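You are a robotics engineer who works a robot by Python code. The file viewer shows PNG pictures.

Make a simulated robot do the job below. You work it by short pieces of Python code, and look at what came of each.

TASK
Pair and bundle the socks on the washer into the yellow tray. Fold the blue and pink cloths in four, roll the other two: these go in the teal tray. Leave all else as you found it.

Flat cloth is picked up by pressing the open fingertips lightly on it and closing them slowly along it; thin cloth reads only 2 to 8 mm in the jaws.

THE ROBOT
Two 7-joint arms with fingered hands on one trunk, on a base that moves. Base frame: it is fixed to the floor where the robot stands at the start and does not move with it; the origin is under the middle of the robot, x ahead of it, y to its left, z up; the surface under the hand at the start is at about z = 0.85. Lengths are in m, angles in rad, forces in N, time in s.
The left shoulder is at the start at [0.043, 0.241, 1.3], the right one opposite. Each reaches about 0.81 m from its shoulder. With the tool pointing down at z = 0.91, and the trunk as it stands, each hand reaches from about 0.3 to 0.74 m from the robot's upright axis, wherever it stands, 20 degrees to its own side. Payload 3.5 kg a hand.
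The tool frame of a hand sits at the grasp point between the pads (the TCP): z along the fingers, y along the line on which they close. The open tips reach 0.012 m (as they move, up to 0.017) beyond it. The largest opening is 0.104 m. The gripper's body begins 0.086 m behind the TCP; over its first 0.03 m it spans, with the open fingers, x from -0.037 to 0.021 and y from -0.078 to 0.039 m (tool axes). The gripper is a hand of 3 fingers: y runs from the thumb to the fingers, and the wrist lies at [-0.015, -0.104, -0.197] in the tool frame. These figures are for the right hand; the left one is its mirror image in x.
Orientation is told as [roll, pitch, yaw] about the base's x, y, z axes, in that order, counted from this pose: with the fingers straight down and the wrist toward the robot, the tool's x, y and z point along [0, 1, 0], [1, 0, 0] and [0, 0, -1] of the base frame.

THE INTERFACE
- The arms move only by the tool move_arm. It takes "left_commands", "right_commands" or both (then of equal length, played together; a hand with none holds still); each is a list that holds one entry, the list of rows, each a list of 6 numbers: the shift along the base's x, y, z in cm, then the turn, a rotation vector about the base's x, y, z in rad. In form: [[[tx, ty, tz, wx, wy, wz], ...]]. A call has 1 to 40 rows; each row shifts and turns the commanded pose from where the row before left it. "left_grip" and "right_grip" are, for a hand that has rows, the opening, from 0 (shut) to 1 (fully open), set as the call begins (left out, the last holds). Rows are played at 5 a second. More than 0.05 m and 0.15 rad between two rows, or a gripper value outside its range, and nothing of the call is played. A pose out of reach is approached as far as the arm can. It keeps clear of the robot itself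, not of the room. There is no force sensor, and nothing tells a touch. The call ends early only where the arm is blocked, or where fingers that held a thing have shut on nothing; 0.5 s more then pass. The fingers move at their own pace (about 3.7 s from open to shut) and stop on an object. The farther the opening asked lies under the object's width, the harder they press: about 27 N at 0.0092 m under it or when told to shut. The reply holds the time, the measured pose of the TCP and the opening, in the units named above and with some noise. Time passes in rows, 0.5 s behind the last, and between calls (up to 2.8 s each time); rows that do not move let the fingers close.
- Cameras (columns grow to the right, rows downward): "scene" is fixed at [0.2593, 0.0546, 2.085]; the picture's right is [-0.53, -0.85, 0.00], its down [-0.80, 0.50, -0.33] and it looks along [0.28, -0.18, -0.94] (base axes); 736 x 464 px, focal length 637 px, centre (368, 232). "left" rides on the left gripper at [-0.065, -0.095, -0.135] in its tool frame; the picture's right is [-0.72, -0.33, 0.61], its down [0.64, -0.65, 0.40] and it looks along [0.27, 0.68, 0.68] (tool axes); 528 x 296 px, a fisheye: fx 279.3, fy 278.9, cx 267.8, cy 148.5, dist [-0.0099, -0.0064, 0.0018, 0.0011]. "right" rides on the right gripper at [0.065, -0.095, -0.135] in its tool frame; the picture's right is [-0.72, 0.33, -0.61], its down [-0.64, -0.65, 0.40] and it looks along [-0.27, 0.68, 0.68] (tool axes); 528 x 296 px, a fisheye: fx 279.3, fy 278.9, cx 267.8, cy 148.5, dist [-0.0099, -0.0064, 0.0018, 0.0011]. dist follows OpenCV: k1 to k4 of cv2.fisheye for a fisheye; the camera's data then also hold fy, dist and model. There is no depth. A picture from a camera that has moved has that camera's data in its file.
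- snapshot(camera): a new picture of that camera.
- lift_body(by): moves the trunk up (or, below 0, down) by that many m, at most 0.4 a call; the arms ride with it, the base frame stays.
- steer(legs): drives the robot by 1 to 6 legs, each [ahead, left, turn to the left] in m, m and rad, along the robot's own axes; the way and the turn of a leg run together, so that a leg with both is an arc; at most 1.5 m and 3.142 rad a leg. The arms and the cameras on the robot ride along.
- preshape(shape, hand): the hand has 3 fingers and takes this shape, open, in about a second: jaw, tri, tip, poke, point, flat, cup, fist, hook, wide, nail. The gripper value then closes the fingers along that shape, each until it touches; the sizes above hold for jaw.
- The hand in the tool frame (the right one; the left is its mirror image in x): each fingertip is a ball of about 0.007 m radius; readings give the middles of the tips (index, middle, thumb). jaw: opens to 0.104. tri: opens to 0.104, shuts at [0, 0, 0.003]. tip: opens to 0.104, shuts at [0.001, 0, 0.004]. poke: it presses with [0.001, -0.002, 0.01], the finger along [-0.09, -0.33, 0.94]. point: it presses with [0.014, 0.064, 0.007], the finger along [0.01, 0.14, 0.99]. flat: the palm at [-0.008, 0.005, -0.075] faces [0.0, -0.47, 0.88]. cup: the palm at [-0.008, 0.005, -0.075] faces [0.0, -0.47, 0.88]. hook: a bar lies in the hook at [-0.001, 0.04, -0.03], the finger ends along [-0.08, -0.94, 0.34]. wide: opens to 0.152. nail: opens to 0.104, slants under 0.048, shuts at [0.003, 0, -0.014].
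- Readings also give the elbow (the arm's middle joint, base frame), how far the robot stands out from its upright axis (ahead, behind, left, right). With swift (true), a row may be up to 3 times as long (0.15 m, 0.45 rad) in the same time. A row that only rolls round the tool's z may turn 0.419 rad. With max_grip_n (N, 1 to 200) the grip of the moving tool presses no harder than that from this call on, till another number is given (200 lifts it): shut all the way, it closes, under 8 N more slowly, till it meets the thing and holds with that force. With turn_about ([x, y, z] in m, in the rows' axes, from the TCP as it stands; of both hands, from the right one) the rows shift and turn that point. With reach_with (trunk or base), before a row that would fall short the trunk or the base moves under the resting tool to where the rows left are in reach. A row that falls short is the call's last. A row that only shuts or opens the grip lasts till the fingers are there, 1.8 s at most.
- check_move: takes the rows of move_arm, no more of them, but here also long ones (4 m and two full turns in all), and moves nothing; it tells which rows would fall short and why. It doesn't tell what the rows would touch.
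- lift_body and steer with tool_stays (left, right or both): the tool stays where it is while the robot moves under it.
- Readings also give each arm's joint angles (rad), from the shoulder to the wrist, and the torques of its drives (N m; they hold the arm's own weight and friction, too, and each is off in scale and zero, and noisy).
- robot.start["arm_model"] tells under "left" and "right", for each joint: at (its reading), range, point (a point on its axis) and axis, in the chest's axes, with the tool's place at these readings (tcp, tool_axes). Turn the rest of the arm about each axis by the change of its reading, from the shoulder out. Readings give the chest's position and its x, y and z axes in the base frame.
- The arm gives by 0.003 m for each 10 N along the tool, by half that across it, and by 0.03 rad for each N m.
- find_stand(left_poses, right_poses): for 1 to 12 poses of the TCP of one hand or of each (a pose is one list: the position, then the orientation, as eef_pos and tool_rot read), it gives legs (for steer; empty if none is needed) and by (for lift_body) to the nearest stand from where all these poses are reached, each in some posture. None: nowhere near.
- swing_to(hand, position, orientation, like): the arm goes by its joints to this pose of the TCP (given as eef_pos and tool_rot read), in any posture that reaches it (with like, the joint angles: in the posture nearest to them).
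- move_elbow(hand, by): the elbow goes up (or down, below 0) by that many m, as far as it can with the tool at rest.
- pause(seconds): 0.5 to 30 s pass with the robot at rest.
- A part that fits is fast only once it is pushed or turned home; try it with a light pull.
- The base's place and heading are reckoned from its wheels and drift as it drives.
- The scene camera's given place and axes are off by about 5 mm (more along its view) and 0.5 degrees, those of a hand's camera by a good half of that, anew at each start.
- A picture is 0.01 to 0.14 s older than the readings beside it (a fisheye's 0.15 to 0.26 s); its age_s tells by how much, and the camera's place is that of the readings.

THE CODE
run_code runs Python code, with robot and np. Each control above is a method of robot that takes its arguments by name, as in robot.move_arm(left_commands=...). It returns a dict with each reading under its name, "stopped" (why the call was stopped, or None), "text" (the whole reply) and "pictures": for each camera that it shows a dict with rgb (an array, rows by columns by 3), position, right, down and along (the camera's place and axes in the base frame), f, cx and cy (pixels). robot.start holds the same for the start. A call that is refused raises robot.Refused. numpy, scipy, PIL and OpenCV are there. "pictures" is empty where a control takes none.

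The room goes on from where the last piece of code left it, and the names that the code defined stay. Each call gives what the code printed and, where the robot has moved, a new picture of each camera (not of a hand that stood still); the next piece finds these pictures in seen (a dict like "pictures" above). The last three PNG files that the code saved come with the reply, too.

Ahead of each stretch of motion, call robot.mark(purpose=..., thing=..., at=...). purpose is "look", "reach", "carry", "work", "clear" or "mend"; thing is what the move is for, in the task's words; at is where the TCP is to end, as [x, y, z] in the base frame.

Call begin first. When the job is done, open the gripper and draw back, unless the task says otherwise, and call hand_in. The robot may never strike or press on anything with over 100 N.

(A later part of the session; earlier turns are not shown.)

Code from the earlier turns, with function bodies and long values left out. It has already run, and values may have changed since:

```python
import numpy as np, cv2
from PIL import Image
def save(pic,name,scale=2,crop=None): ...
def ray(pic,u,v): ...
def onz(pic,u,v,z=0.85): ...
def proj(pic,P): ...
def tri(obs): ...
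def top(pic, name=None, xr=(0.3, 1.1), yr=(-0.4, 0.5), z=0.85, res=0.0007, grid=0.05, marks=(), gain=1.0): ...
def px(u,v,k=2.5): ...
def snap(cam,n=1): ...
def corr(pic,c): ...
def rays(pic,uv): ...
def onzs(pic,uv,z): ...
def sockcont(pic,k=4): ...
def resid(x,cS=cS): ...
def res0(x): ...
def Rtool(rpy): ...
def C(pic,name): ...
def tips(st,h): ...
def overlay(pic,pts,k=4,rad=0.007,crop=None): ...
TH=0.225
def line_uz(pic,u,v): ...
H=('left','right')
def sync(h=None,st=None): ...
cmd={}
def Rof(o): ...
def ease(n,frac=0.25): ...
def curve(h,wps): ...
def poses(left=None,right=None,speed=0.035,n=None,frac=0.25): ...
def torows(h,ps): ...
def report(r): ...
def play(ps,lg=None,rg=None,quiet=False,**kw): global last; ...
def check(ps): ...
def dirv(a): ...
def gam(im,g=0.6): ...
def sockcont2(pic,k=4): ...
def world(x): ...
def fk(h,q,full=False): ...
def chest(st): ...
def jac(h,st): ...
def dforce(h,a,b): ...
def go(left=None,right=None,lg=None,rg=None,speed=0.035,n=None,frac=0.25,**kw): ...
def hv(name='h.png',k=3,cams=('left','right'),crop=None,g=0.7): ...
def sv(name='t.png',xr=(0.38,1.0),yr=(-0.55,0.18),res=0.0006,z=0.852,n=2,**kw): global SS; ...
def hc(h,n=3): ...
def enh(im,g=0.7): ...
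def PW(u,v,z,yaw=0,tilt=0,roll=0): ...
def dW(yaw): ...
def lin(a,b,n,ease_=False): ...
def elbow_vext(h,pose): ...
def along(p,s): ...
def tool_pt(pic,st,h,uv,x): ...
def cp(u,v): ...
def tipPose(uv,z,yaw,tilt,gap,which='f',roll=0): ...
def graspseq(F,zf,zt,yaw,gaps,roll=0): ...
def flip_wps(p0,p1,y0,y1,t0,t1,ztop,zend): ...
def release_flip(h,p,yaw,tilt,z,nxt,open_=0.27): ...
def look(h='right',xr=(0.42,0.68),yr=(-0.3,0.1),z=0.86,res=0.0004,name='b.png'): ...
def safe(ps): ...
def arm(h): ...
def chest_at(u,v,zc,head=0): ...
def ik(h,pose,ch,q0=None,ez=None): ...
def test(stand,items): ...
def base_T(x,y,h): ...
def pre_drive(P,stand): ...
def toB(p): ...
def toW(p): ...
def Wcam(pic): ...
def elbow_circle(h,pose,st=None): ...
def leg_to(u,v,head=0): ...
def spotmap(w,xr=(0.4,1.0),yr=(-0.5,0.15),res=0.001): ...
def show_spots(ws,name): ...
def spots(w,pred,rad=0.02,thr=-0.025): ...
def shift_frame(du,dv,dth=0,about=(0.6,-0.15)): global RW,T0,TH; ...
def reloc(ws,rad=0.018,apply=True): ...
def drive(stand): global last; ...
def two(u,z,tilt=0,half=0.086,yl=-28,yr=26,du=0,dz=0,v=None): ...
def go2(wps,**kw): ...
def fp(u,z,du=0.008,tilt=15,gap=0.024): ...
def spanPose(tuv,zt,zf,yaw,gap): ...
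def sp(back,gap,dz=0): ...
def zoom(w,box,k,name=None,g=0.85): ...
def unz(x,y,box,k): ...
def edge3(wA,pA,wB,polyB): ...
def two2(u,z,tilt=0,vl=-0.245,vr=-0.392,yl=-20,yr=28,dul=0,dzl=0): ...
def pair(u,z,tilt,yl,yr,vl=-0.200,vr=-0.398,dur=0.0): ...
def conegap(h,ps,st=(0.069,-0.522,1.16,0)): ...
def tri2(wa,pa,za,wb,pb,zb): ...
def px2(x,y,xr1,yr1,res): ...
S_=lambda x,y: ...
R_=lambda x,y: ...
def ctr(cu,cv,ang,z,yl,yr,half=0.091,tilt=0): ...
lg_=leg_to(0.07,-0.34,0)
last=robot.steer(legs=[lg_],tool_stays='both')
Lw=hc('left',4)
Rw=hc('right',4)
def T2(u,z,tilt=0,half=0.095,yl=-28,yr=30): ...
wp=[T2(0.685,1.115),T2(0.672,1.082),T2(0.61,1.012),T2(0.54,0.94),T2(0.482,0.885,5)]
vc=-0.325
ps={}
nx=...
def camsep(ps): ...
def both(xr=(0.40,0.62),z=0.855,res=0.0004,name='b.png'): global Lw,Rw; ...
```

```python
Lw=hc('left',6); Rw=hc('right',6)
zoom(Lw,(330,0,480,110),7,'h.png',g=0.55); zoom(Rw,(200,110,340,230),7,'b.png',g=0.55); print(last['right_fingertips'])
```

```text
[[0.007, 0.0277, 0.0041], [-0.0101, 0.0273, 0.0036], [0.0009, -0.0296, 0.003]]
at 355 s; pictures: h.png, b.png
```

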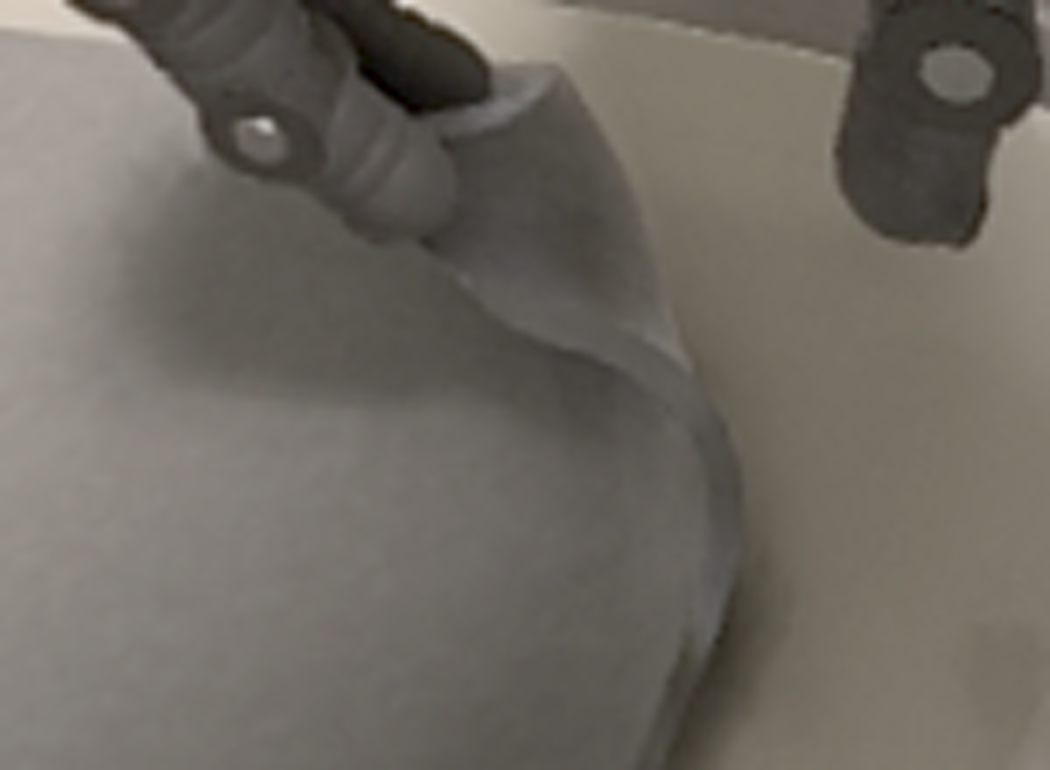

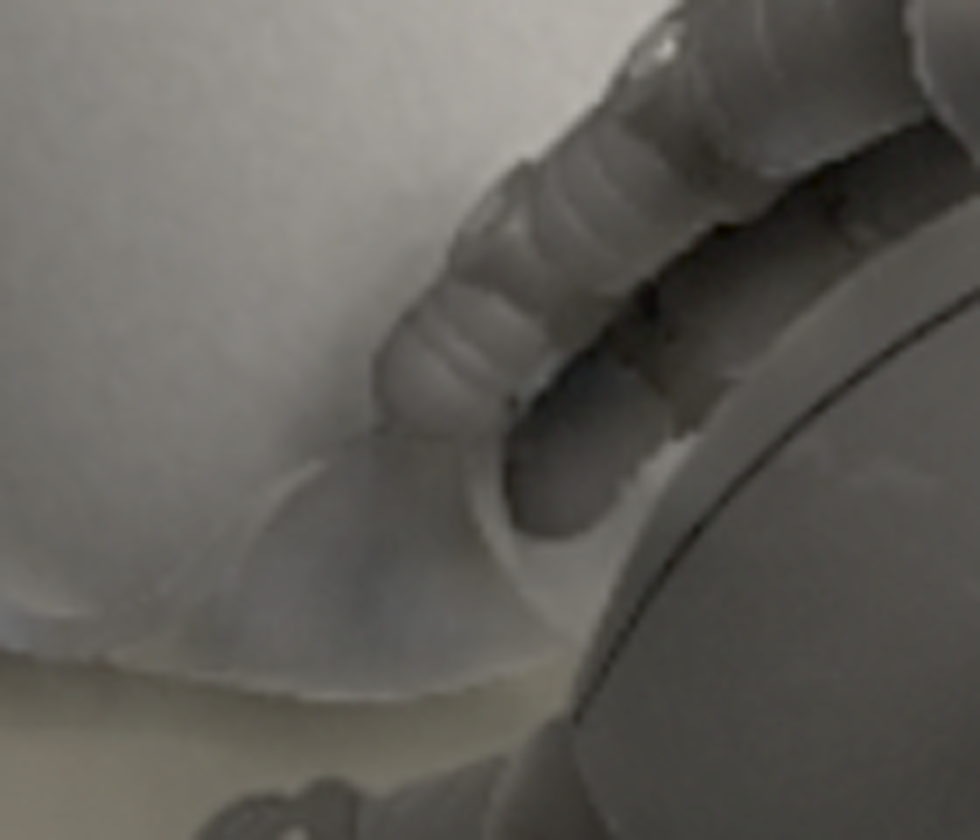

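```python
p_=PW(0.452,-0.452,0.892,28,0)
robot.mark(purpose='mend',thing='grey cloth',at=[float(x) for x in p_[0]])
play(safe({'right':lin(cmd['right'],p_,4,True)}),quiet=True)
last=robot.preshape(shape='tip',hand='right'); report(last); print(last['right_fingertips'])
hv('h.png',2)
```

```text
t 357.3 stopped None
  l [ 0.5058 -0.1259  0.8978] W [ 0.4672 -0.2458] err mm [-0.1 -0.3  0.3] rot [-0.002  0.002 -0.   ] gap 0.0424 tipz [0.8938 0.8949 0.894 ] tq [10.68, -0.28, 5.42, 0.33, -0.65, -0.1, 0.05]
  r [ 0.5375 -0.3306  0.8925] W [ 0.4517 -0.4524] err mm [-0.2 -0.4  0.5] rot [ 0.003 -0.003 -0.002] gap 0.0909 tipz [0.8911 0.9377 0.89  ] tq [8.54, 0.6, 4.95, 0.82, -0.46, 0.13, 0.03]
[[0.0001, 0.0576, 0.0016], [-0.0088, -0.0045, -0.0452], [-0.0005, -0.0567, 0.0023]]
at 357 s; pictures: scene, right, h.png
```

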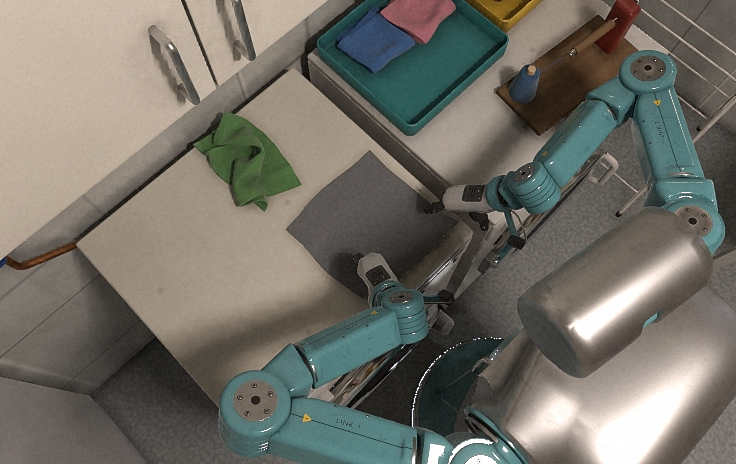

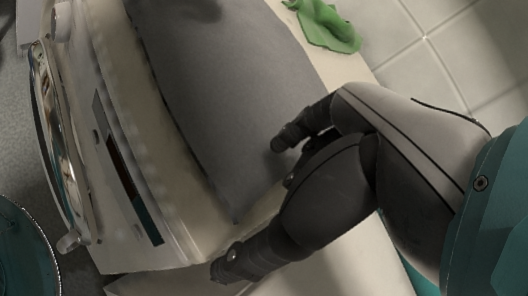

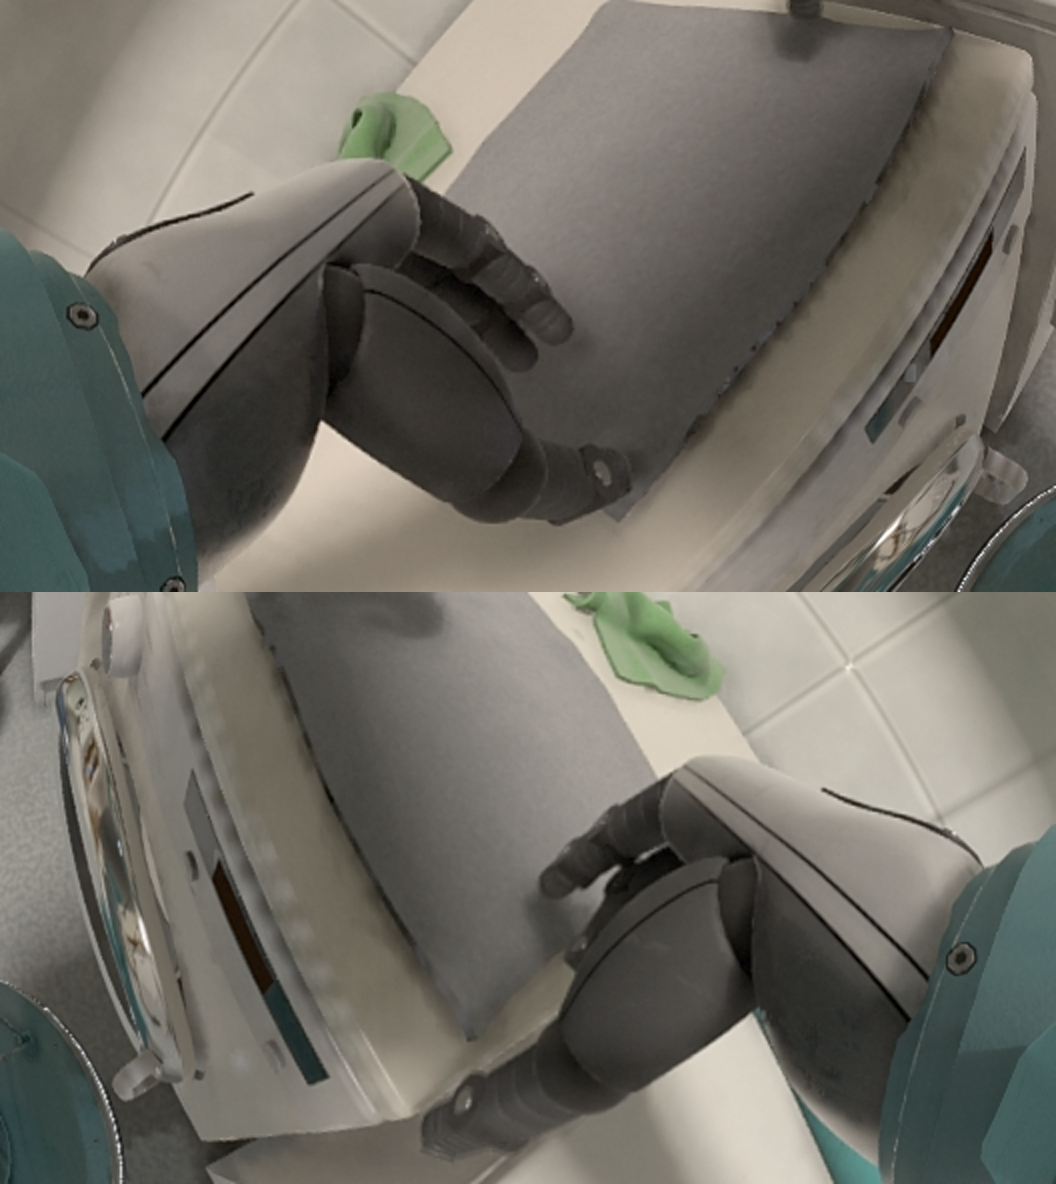

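```python
last=robot.preshape(shape='jaw',hand='right'); report(last); print(last['right_fingertips'])
vc=-0.333
both()
sv('t.png',xr=(0.40,0.80),yr=(-0.52,-0.12),res=0.0005,z=0.855,grid=0.02);
```

```text
t 360.2 stopped None
  l [ 0.5058 -0.1259  0.8978] W [ 0.4672 -0.2458] err mm [-0.1 -0.3  0.3] rot [-0.002  0.002 -0.   ] gap 0.0424 tipz [0.8938 0.8949 0.894 ] tq [10.33, -0.14, 5.39, 0.55, -0.63, -0.12, 0.07]
  r [ 0.5375 -0.3306  0.8924] W [ 0.4517 -0.4524] err mm [-0.2 -0.4  0.4] rot [ 0.003 -0.003 -0.002] gap 0.0913 tipz [0.8901 0.8887 0.8918] tq [8.63, 0.75, 4.93, 0.96, -0.48, 0.12, 0.02]
[[0.0062, 0.0585, 0.0025], [-0.0113, 0.0535, 0.0039], [-0.0001, -0.0585, 0.0004]]
at 361 s; pictures: scene, b.png, t.png
```

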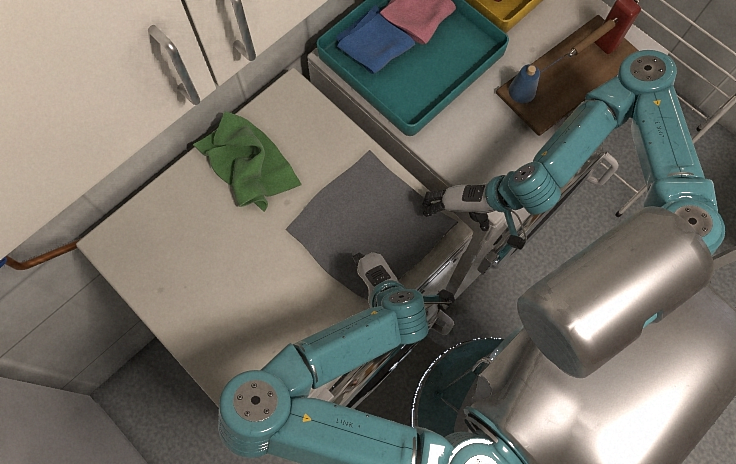

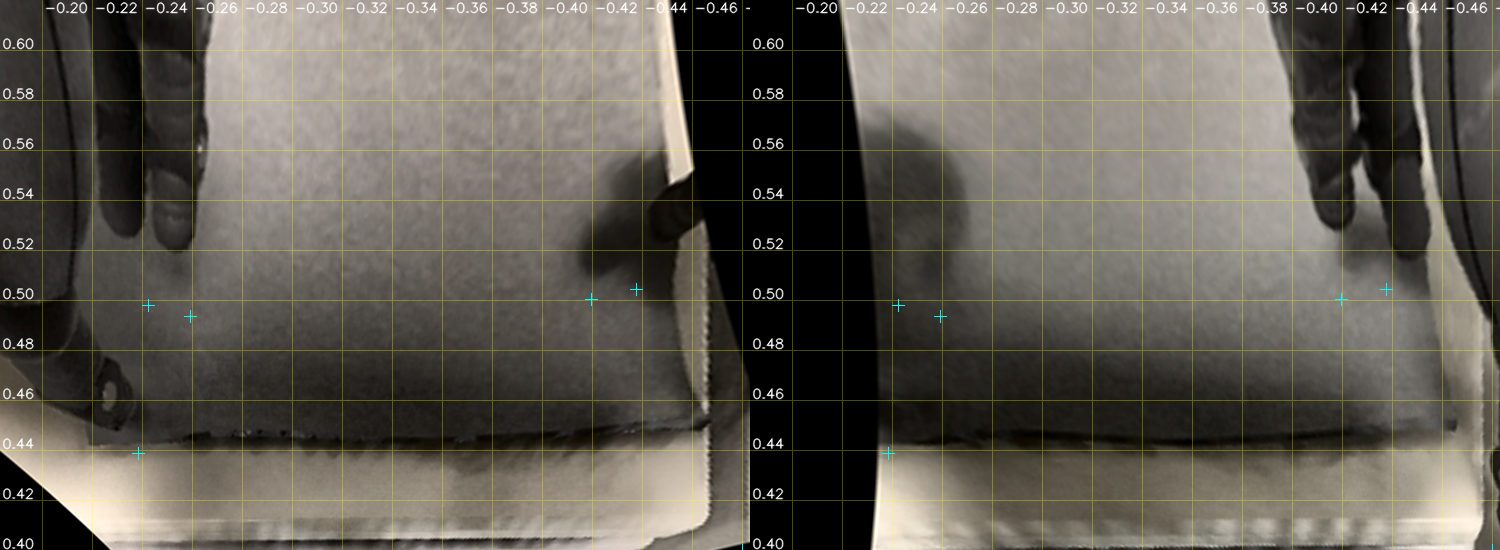

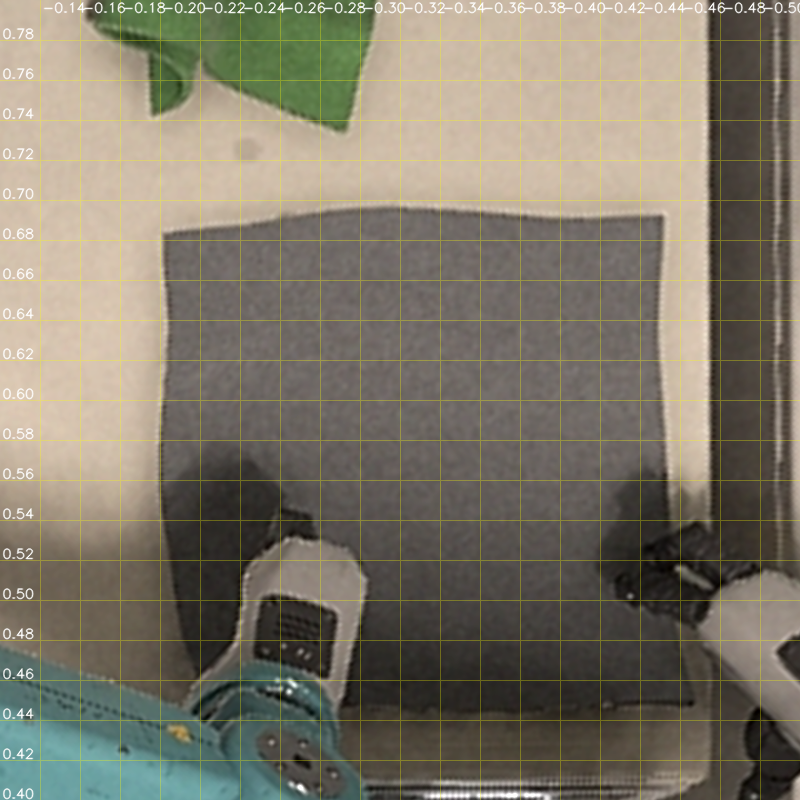

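```python
vc=-0.341; HS=0.074; YW=12
SG={'left':1,'right':-1}
def pinch2(uf,zf,zt=0.8572,g0=0.043,g1=0.003,n=7,hs=None):
    hs=HS if hs is None else hs; uf=dict(zip(H,uf)) if np.ndim(uf) else {h:uf for h in H}
    return {h:graspseq((uf[h],vc+SG[h]*hs),zf,zt,-SG[h]*YW,np.linspace(g0,g1,n)) for h in H}
print(H)
sq=pinch2((0.482,0.484),0.8598)
robot.mark(purpose='reach',thing='grey cloth',at=[float(x) for x in sq['right'][-1][0]])
abv=lambda P_,dz: (P_[0]+[0,0,dz],P_[1])
ps=poses([abv(sq['left'][0],0.028),sq['left'][0]],[abv(sq['right'][0],0.028),sq['right'][0]],n=11)
print(camsep(ps),camsep(sq))
play(safe(ps),rg=0.415,lg=0.415)
play(safe({h:sq[h][1:]+[sq[h][-1]]*2 for h in H}),lg=0,rg=0,max_grip_n=10)
print(last['left_fingertips'],last['right_fingertips'])
hv('h.png',2,g=0.55)
```

```text
('left', 'right')
0.07479527381494189 0.07135071370390768
t 363.4 stopped None
  l [ 0.4967 -0.1444  0.8634] W [ 0.4542 -0.2618] err mm [ 0.3 -0.7  1.4] rot [-0.     0.001 -0.003] gap 0.0426 tipz [0.8597 0.8609 0.8593] tq [9.25, -0.31, 4.15, 0.68, -0.3, 0.04, 0.01]
  r [ 0.5344 -0.2997  0.8633] W [ 0.4557 -0.4216] err mm [-0.2 -0.7  1.3] rot [ 0.002 -0.     0.002] gap 0.0428 tipz [0.8605 0.861  0.8591] tq [7.83, 0.42, 3.89, 1.23, -0.32, 0.1, 0.03]
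  rows 11 wall 3 s
t 365.4 stopped None
  l [ 0.5151 -0.1448  0.8657] W [ 0.472  -0.2663] err mm [-1.  -1.5  3.7] rot [ 0.    -0.    -0.005] gap 0.0 tipz [0.8626 0.8619 0.8584] tq [8.81, -0.02, 2.45, 0.26, 0.17, -0.26, -0.02]
  r [ 0.5519 -0.2906  0.8647] W [ 0.4748 -0.4167] err mm [-0.5  0.1  2.7] rot [0.003 0.001 0.004] gap 0.0 tipz [0.8597 0.8601 0.8593] tq [7.35, 0.6, 2.96, 0.57, 0.17, -0.3, -0.03]
  rows 8 wall 7 s
[[-0.0059, 0.0022, 0.0035], [0.0122, 0.0053, 0.0047], [0.0001, -0.0135, 0.0053]] [[0.006, 0.0011, 0.0052], [-0.0111, 0.0043, 0.0053], [-0.0002, -0.0109, 0.0038]]
at 365 s; pictures: scene, right, left, h.png
```

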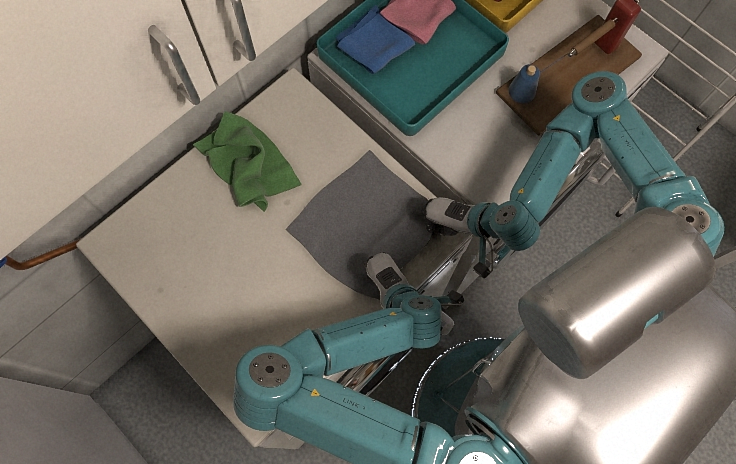

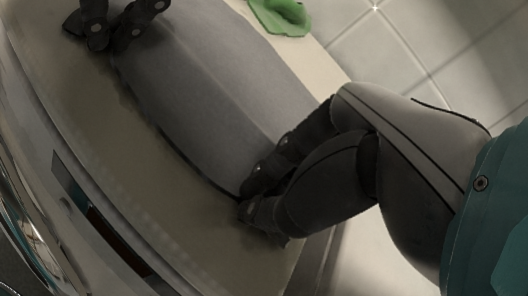

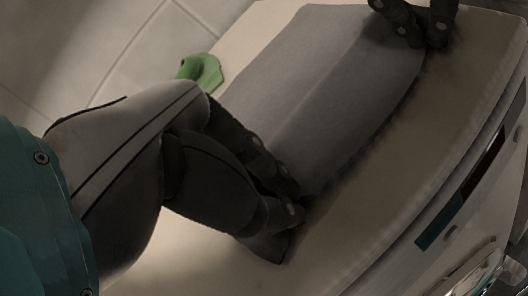

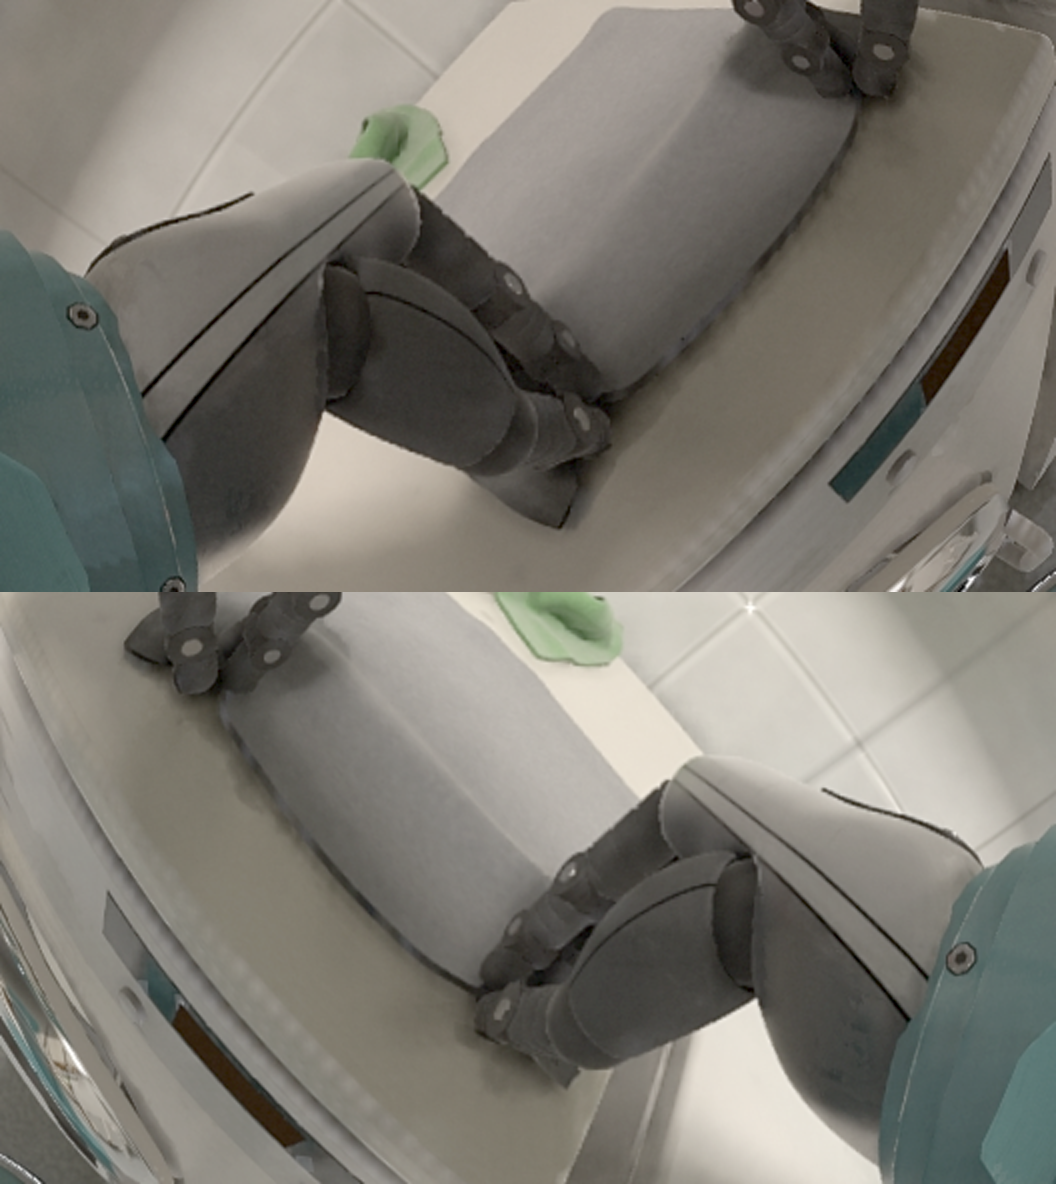

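```python
def P2_(u,z,tilt,rl=0,hs=None,yw=None):
    hs=HS if hs is None else hs; yw=YW if yw is None else yw
    u=u if np.ndim(u) else (u,u)
    return PW(u[0],vc+hs,z,-yw,tilt,-rl),PW(u[1],vc-hs,z,yw,tilt,rl)
wp=[P2_(0.478,0.888,5,2),P2_(0.498,0.897,20,6),P2_(0.521,0.884,36,9)]
ps=poses([w[0] for w in wp],[w[1] for w in wp],0.02); print(camsep(ps))
robot.mark(purpose='work',thing='grey cloth',at=[float(x) for x in wp[-1][1][0]])
play(safe(ps))
print(last['left_fingertips'],last['right_fingertips'])
sv('t.png',xr=(0.42,0.74),yr=(-0.50,-0.17),res=0.0004,z=0.86,grid=0.02)
hv('h.png',2,g=0.55)
```

```text
0.060604410670585834
t 368.8 stopped None
  l [ 0.5627 -0.1353  0.884 ] W [ 0.5205 -0.2679] err mm [-0.3 -1.  -0. ] rot [ 0.    -0.003 -0.002] gap 0.0 tipz [0.8833 0.8772 0.885 ] tq [14.07, 0.51, 6.25, -0.65, 0.05, 0.15, 0.01]
  r [ 0.5965 -0.2786  0.8839] W [ 0.5209 -0.4151] err mm [-0.  -0.1 -0.1] rot [ 0.005 -0.001  0.002] gap 0.0 tipz [0.8828 0.8754 0.8861] tq [13.15, 0.41, 6.03, 0.68, 0.02, 0.12, 0.02]
  rows 14 wall 12 s
[[-0.0067, -0.0015, 0.003], [0.0126, 0.0028, 0.0044], [-0.001, -0.0078, 0.0046]] [[0.0067, -0.0009, 0.0031], [-0.0107, 0.0043, 0.0057], [0.0004, -0.0092, 0.0041]]
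at 369 s; pictures: scene, right, left, t.png, h.png
```

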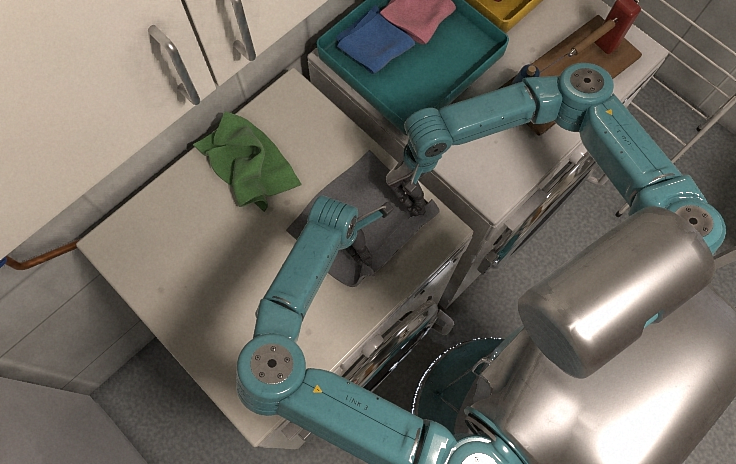

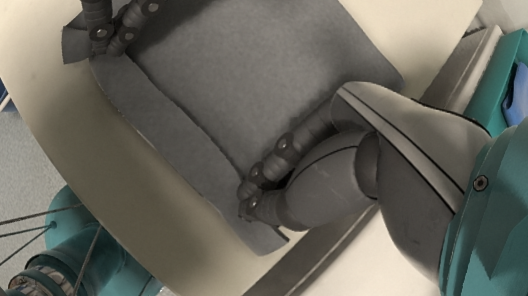

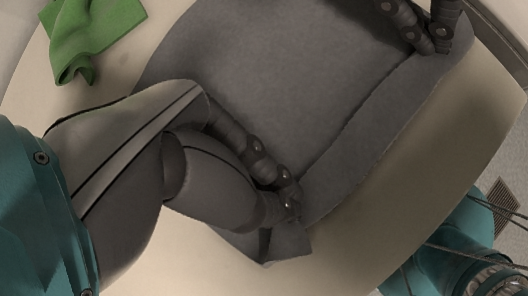

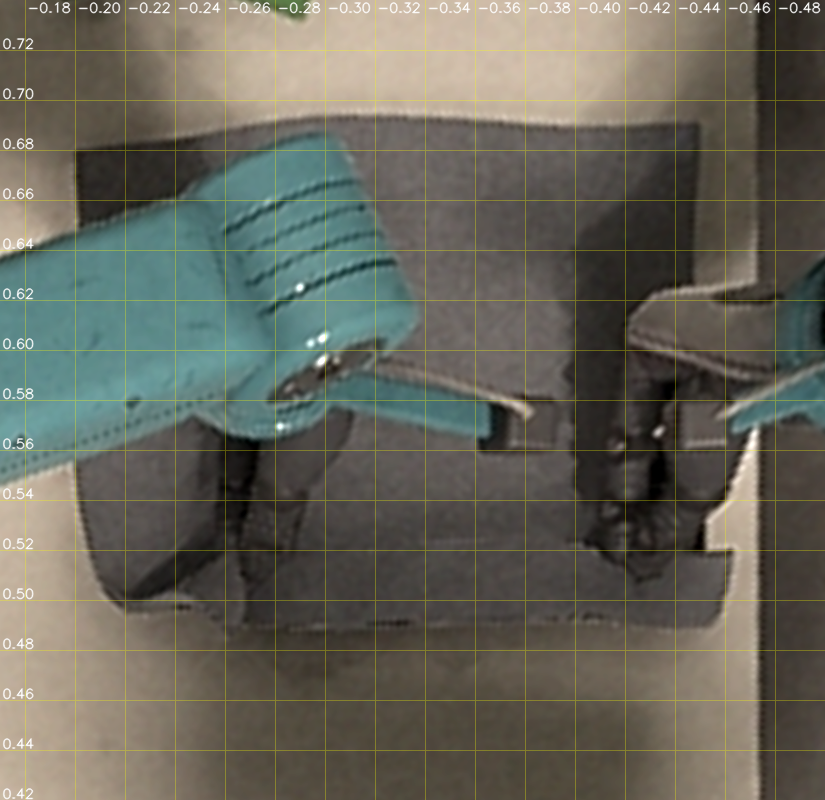

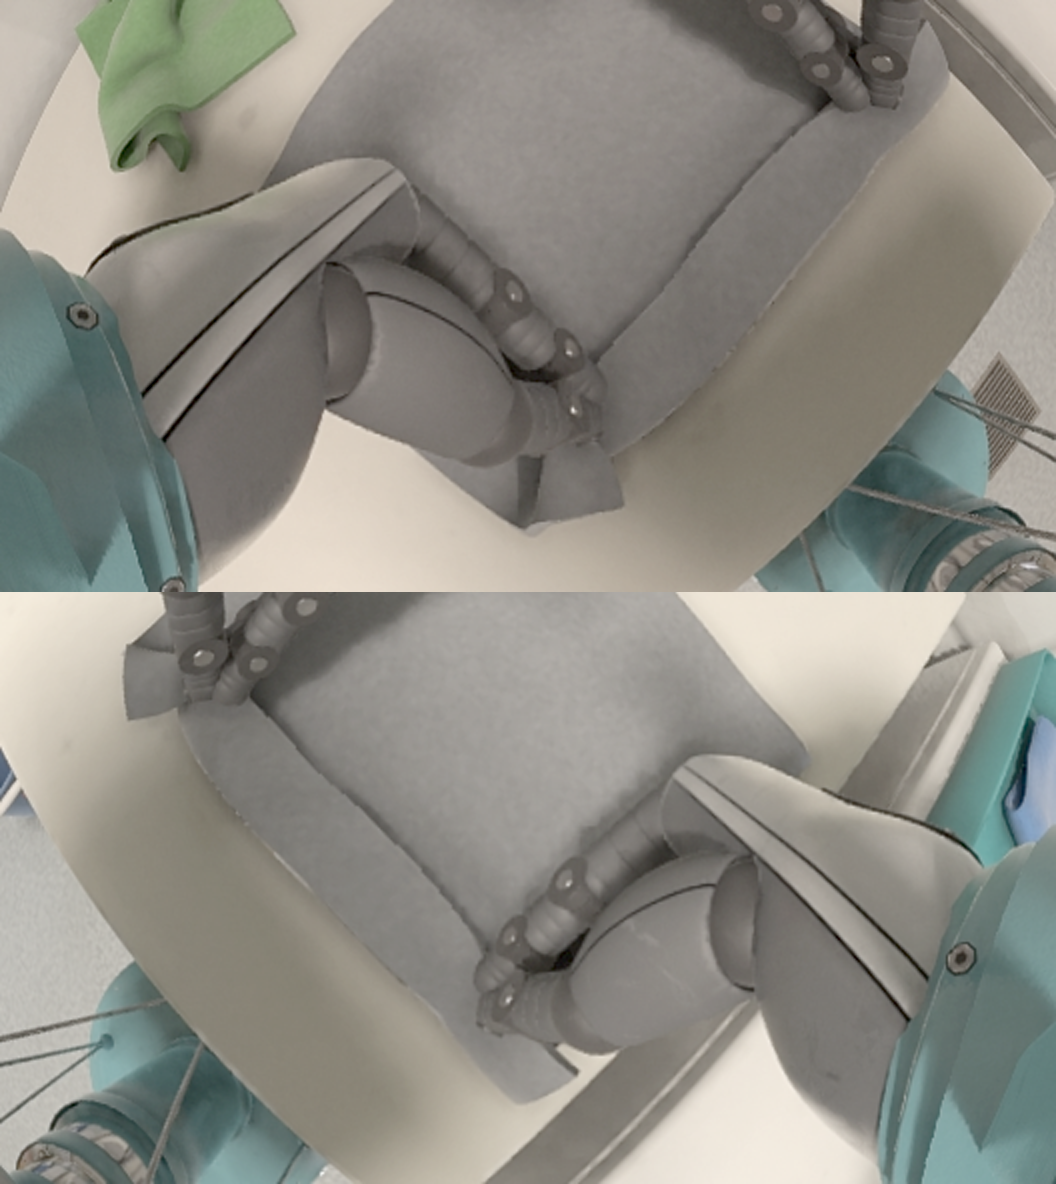

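```python
def tp(h,u,z,tilt,gap,which,rl=0,hs=None):
    hs=HS if hs is None else hs
    return tipPose((u,vc+SG[h]*hs),z,-SG[h]*YW,tilt,gap,which,roll=-SG[h]*rl)
def fingers(P_,g_): return toW(P_[0]+P_[1]@np.array([0,g_/2+0.007,0.0035]))
print(toW(tips(last,'left')))
st_=[(0.514,0.880,32,0.004,8),(0.514,0.875,24,0.009,6),(0.515,0.871,16,0.015,4),(0.516,0.868,8,0.021,2),(0.517,0.8655,0,0.026,0),(0.517,0.8645,-5,0.030,0)]
ps={h:[tp(h,u_,z_,t_,g_,'t',r_,HS+0.002) for u_,z_,t_,g_,r_ in st_] for h in H}
print([fingers(P_,s_[3]).round(3) for P_,s_ in zip(ps['left'],st_)],camsep(ps))
play(safe(ps),lg=0.29,rg=0.29)
sv('t.png',xr=(0.42,0.74),yr=(-0.50,-0.17),res=0.0004,z=0.86,grid=0.02)
hv('h.png',2,g=0.55)
```

```text
[[ 0.5167 -0.2743  0.8833]
 [ 0.5216 -0.2561  0.8772]
 [ 0.5115 -0.2677  0.885 ]]
[array([ 0.529, -0.268,  0.87 ]), array([ 0.535, -0.269,  0.866]), array([ 0.542, -0.271,  0.863]), array([ 0.55 , -0.272,  0.863]), array([ 0.556, -0.273,  0.865]), array([ 0.56 , -0.274,  0.868])] 0.05602756552726917
t 370.6 stopped None
  l [ 0.5803 -0.1336  0.8719] W [ 0.538  -0.2702] err mm [ 0.1 -0.7  2. ] rot [ 0.002 -0.004 -0.   ] gap 0.0288 tipz [0.8699 0.8701 0.8665] tq [10.79, 0.38, 5.13, 0.05, -0.57, -0.11, 0.06]
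  r [ 0.612  -0.2727  0.8698] W [ 0.5374 -0.4129] err mm [-0.7 -0.5 -0.1] rot [0.004 0.004 0.   ] gap 0.0294 tipz [0.8676 0.8682 0.8656] tq [10.97, 0.4, 5.88, 0.77, -0.52, 0.06, -0.02]
  rows 6 wall 7 s
at 371 s; pictures: scene, right, left, t.png, h.png
```

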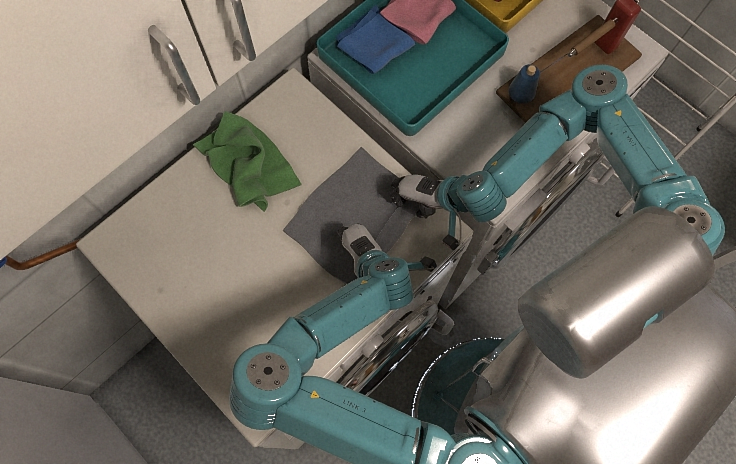

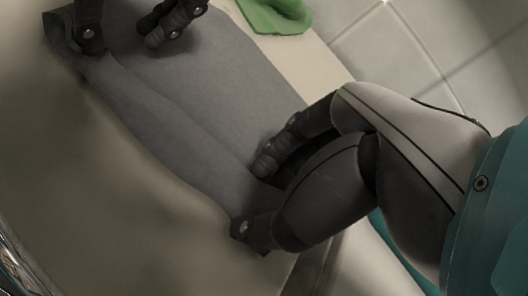

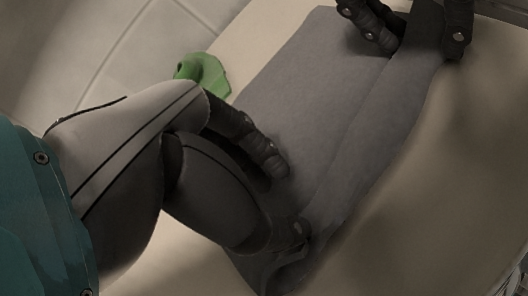

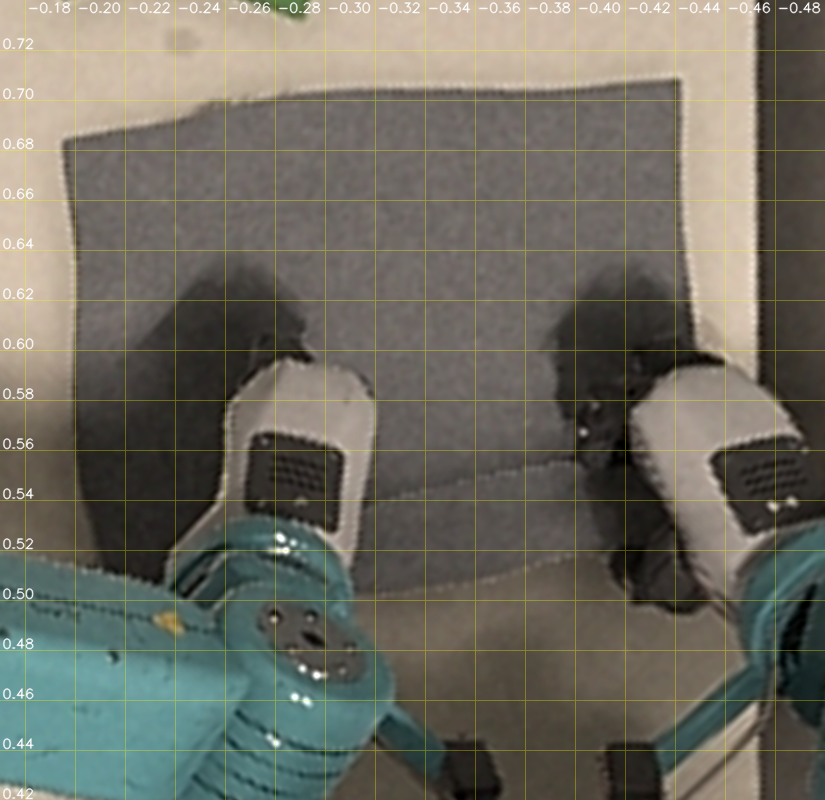

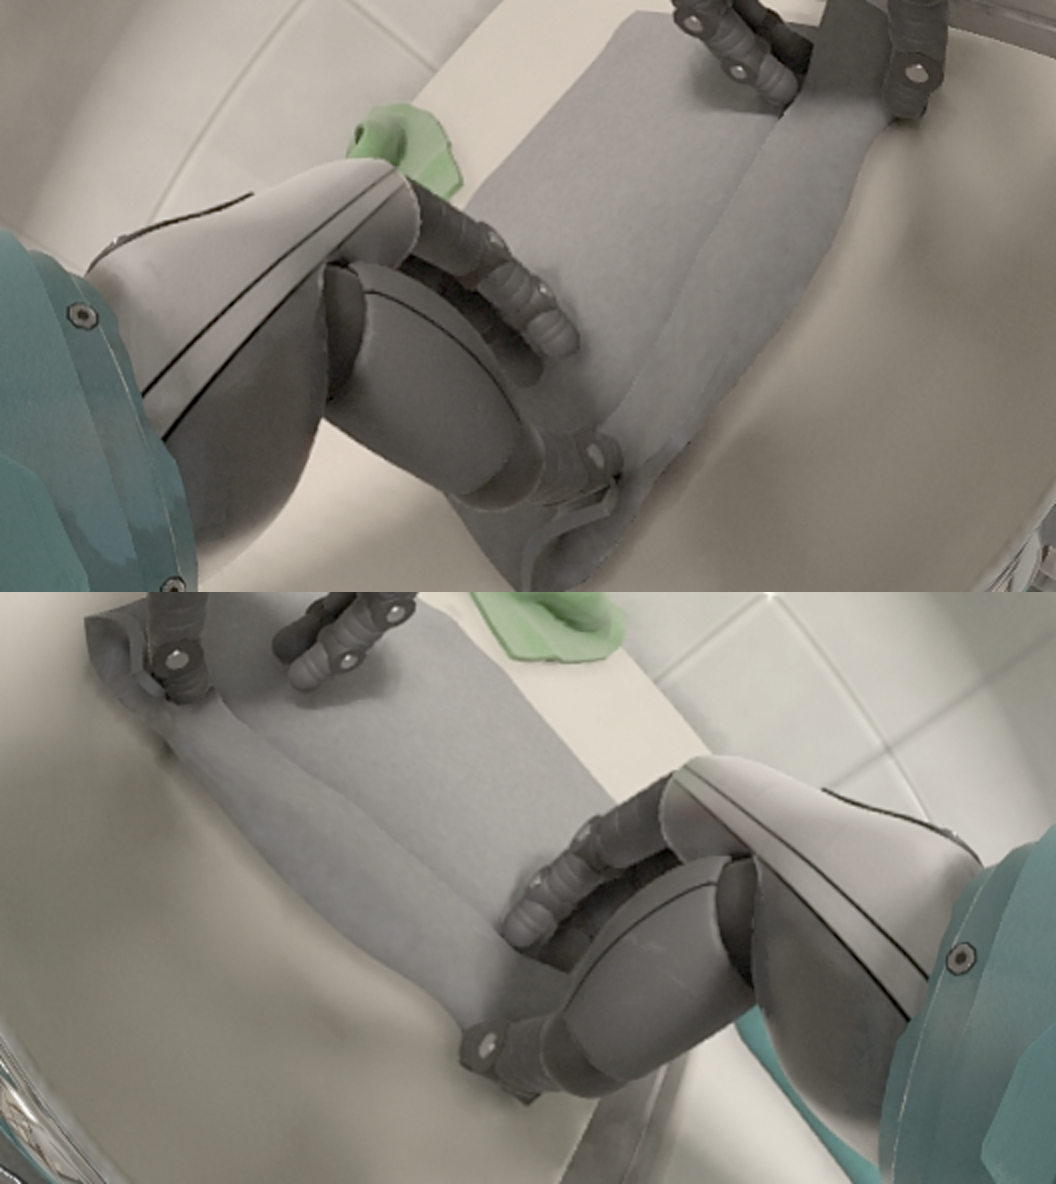

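```python
Lw=hc('left',6); Rw=hc('right',6)
Image.fromarray(np.hstack([zoom(Lw,(220,170,360,296),6,g=0.5),zoom(Rw,(30,0,170,126),6,g=0.5)])).save('h.png')
Image.fromarray(np.hstack([zoom(Lw,(350,0,490,126),6,g=0.5),zoom(Rw,(190,140,330,266),6,g=0.5)])).save('b.png')
print(last['left_fingertips'],last['right_fingertips']); print(toW(tips(last,'left')),toW(tips(last,'right')))
```

```text
[[-0.0067, 0.0219, 0.004], [0.0117, 0.0216, 0.0038], [-0.0003, -0.0239, 0.0032]] [[0.0062, 0.0222, 0.0041], [-0.0109, 0.0214, 0.0034], [0.0003, -0.0238, 0.0022]]
[[ 0.5583 -0.2814  0.8699]
 [ 0.5618 -0.2633  0.8701]
 [ 0.515  -0.2656  0.8665]] [[ 0.558  -0.4021  0.8676]
 [ 0.5608 -0.419   0.8682]
 [ 0.5143 -0.4175  0.8656]]
at 371 s; pictures: h.png, b.png
```

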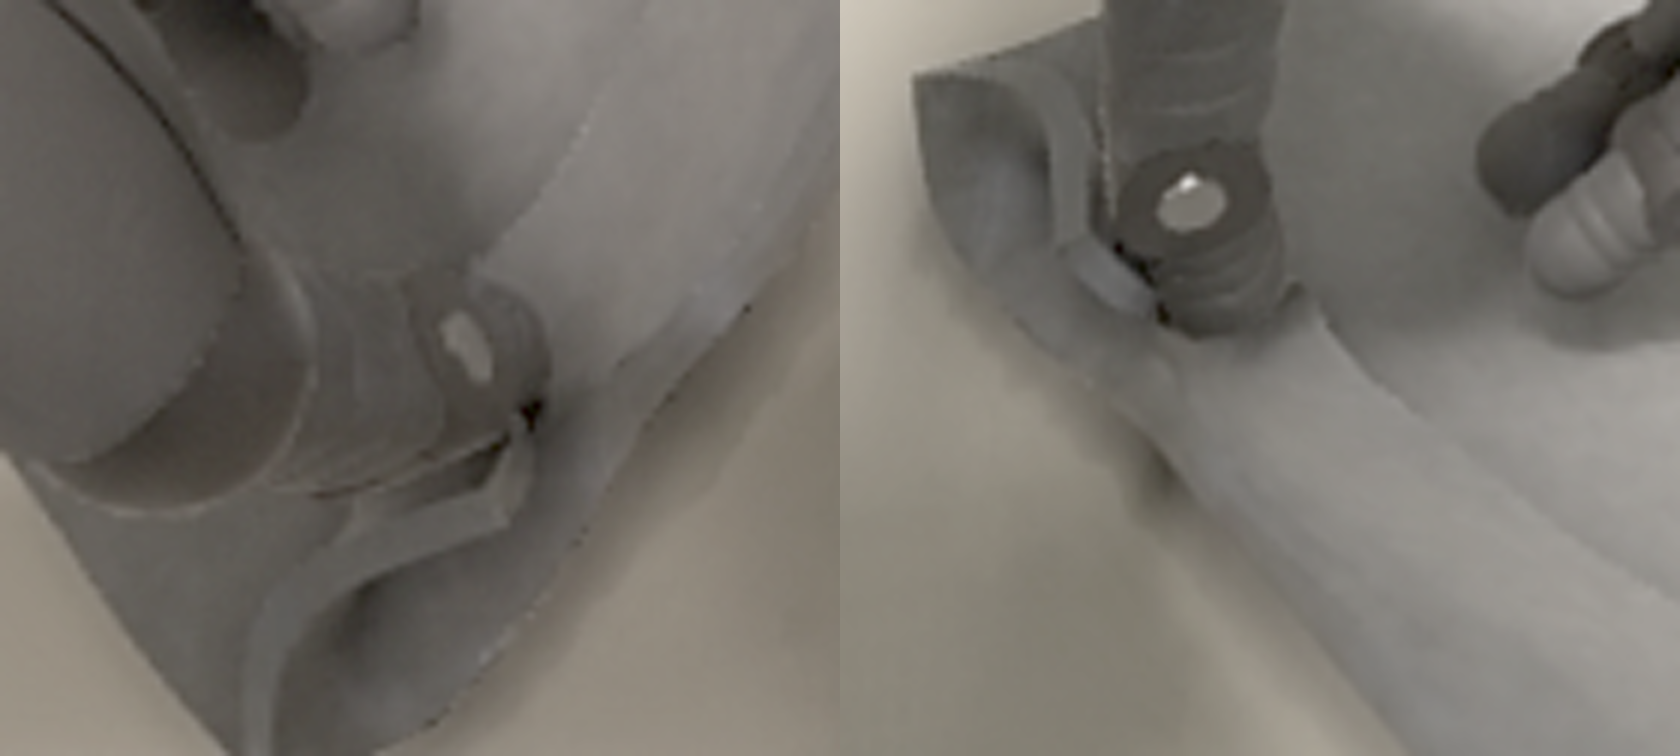

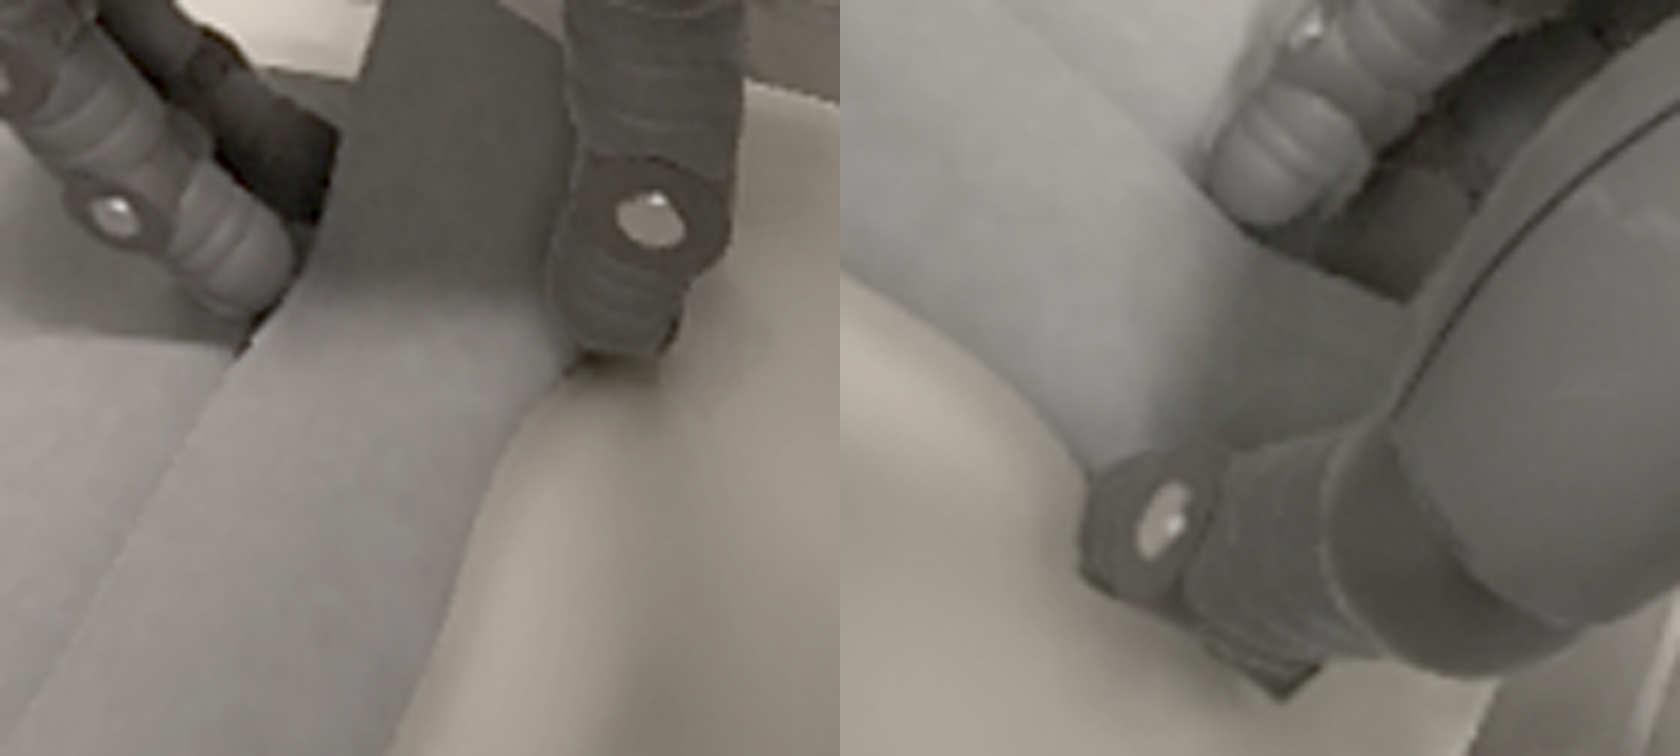

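```python
l1=tp('left',0.520,0.885,-3,0.034,'t',0,HS); l2=tp('left',0.495,0.902,-3,0.043,'t',0,HS+0.008)
r1=tp('right',0.512,0.88,-5,0.034,'t'); r2=tp('right',0.503,0.895,-5,0.043,'t')
robot.mark(purpose='reach',thing='grey cloth',at=[float(x) for x in r2[0]])
go([l1,l2],[r1,r2],lg=0.415,rg=0.415,speed=0.02)
both(xr=(0.44,0.64),z=0.862)
sv('t.png',xr=(0.42,0.74),yr=(-0.50,-0.17),res=0.0004,z=0.86,grid=0.02)
hv('h.png',2,g=0.55)
```

```text
t 371.8 stopped None
  l [ 0.5637 -0.132   0.9073] W [ 0.5222 -0.2649] err mm [-0.4 -0.1  0.3] rot [-0.     0.001 -0.   ] gap 0.0434 tipz [0.9052 0.905  0.9026] tq [12.09, 0.25, 6.14, -0.64, -0.54, -0.12, 0.04]
  r [ 0.6041 -0.2712  0.9017] W [ 0.53   -0.4096] err mm [-0.3 -0.6  0.7] rot [0.004 0.004 0.   ] gap 0.04 tipz [0.9    0.9    0.8966] tq [11.0, 0.19, 5.66, 0.73, -0.52, -0.06, 0.04]
  rows 4 wall 3 s
at 372 s; pictures: scene, right, left, b.png, t.png, h.png
```

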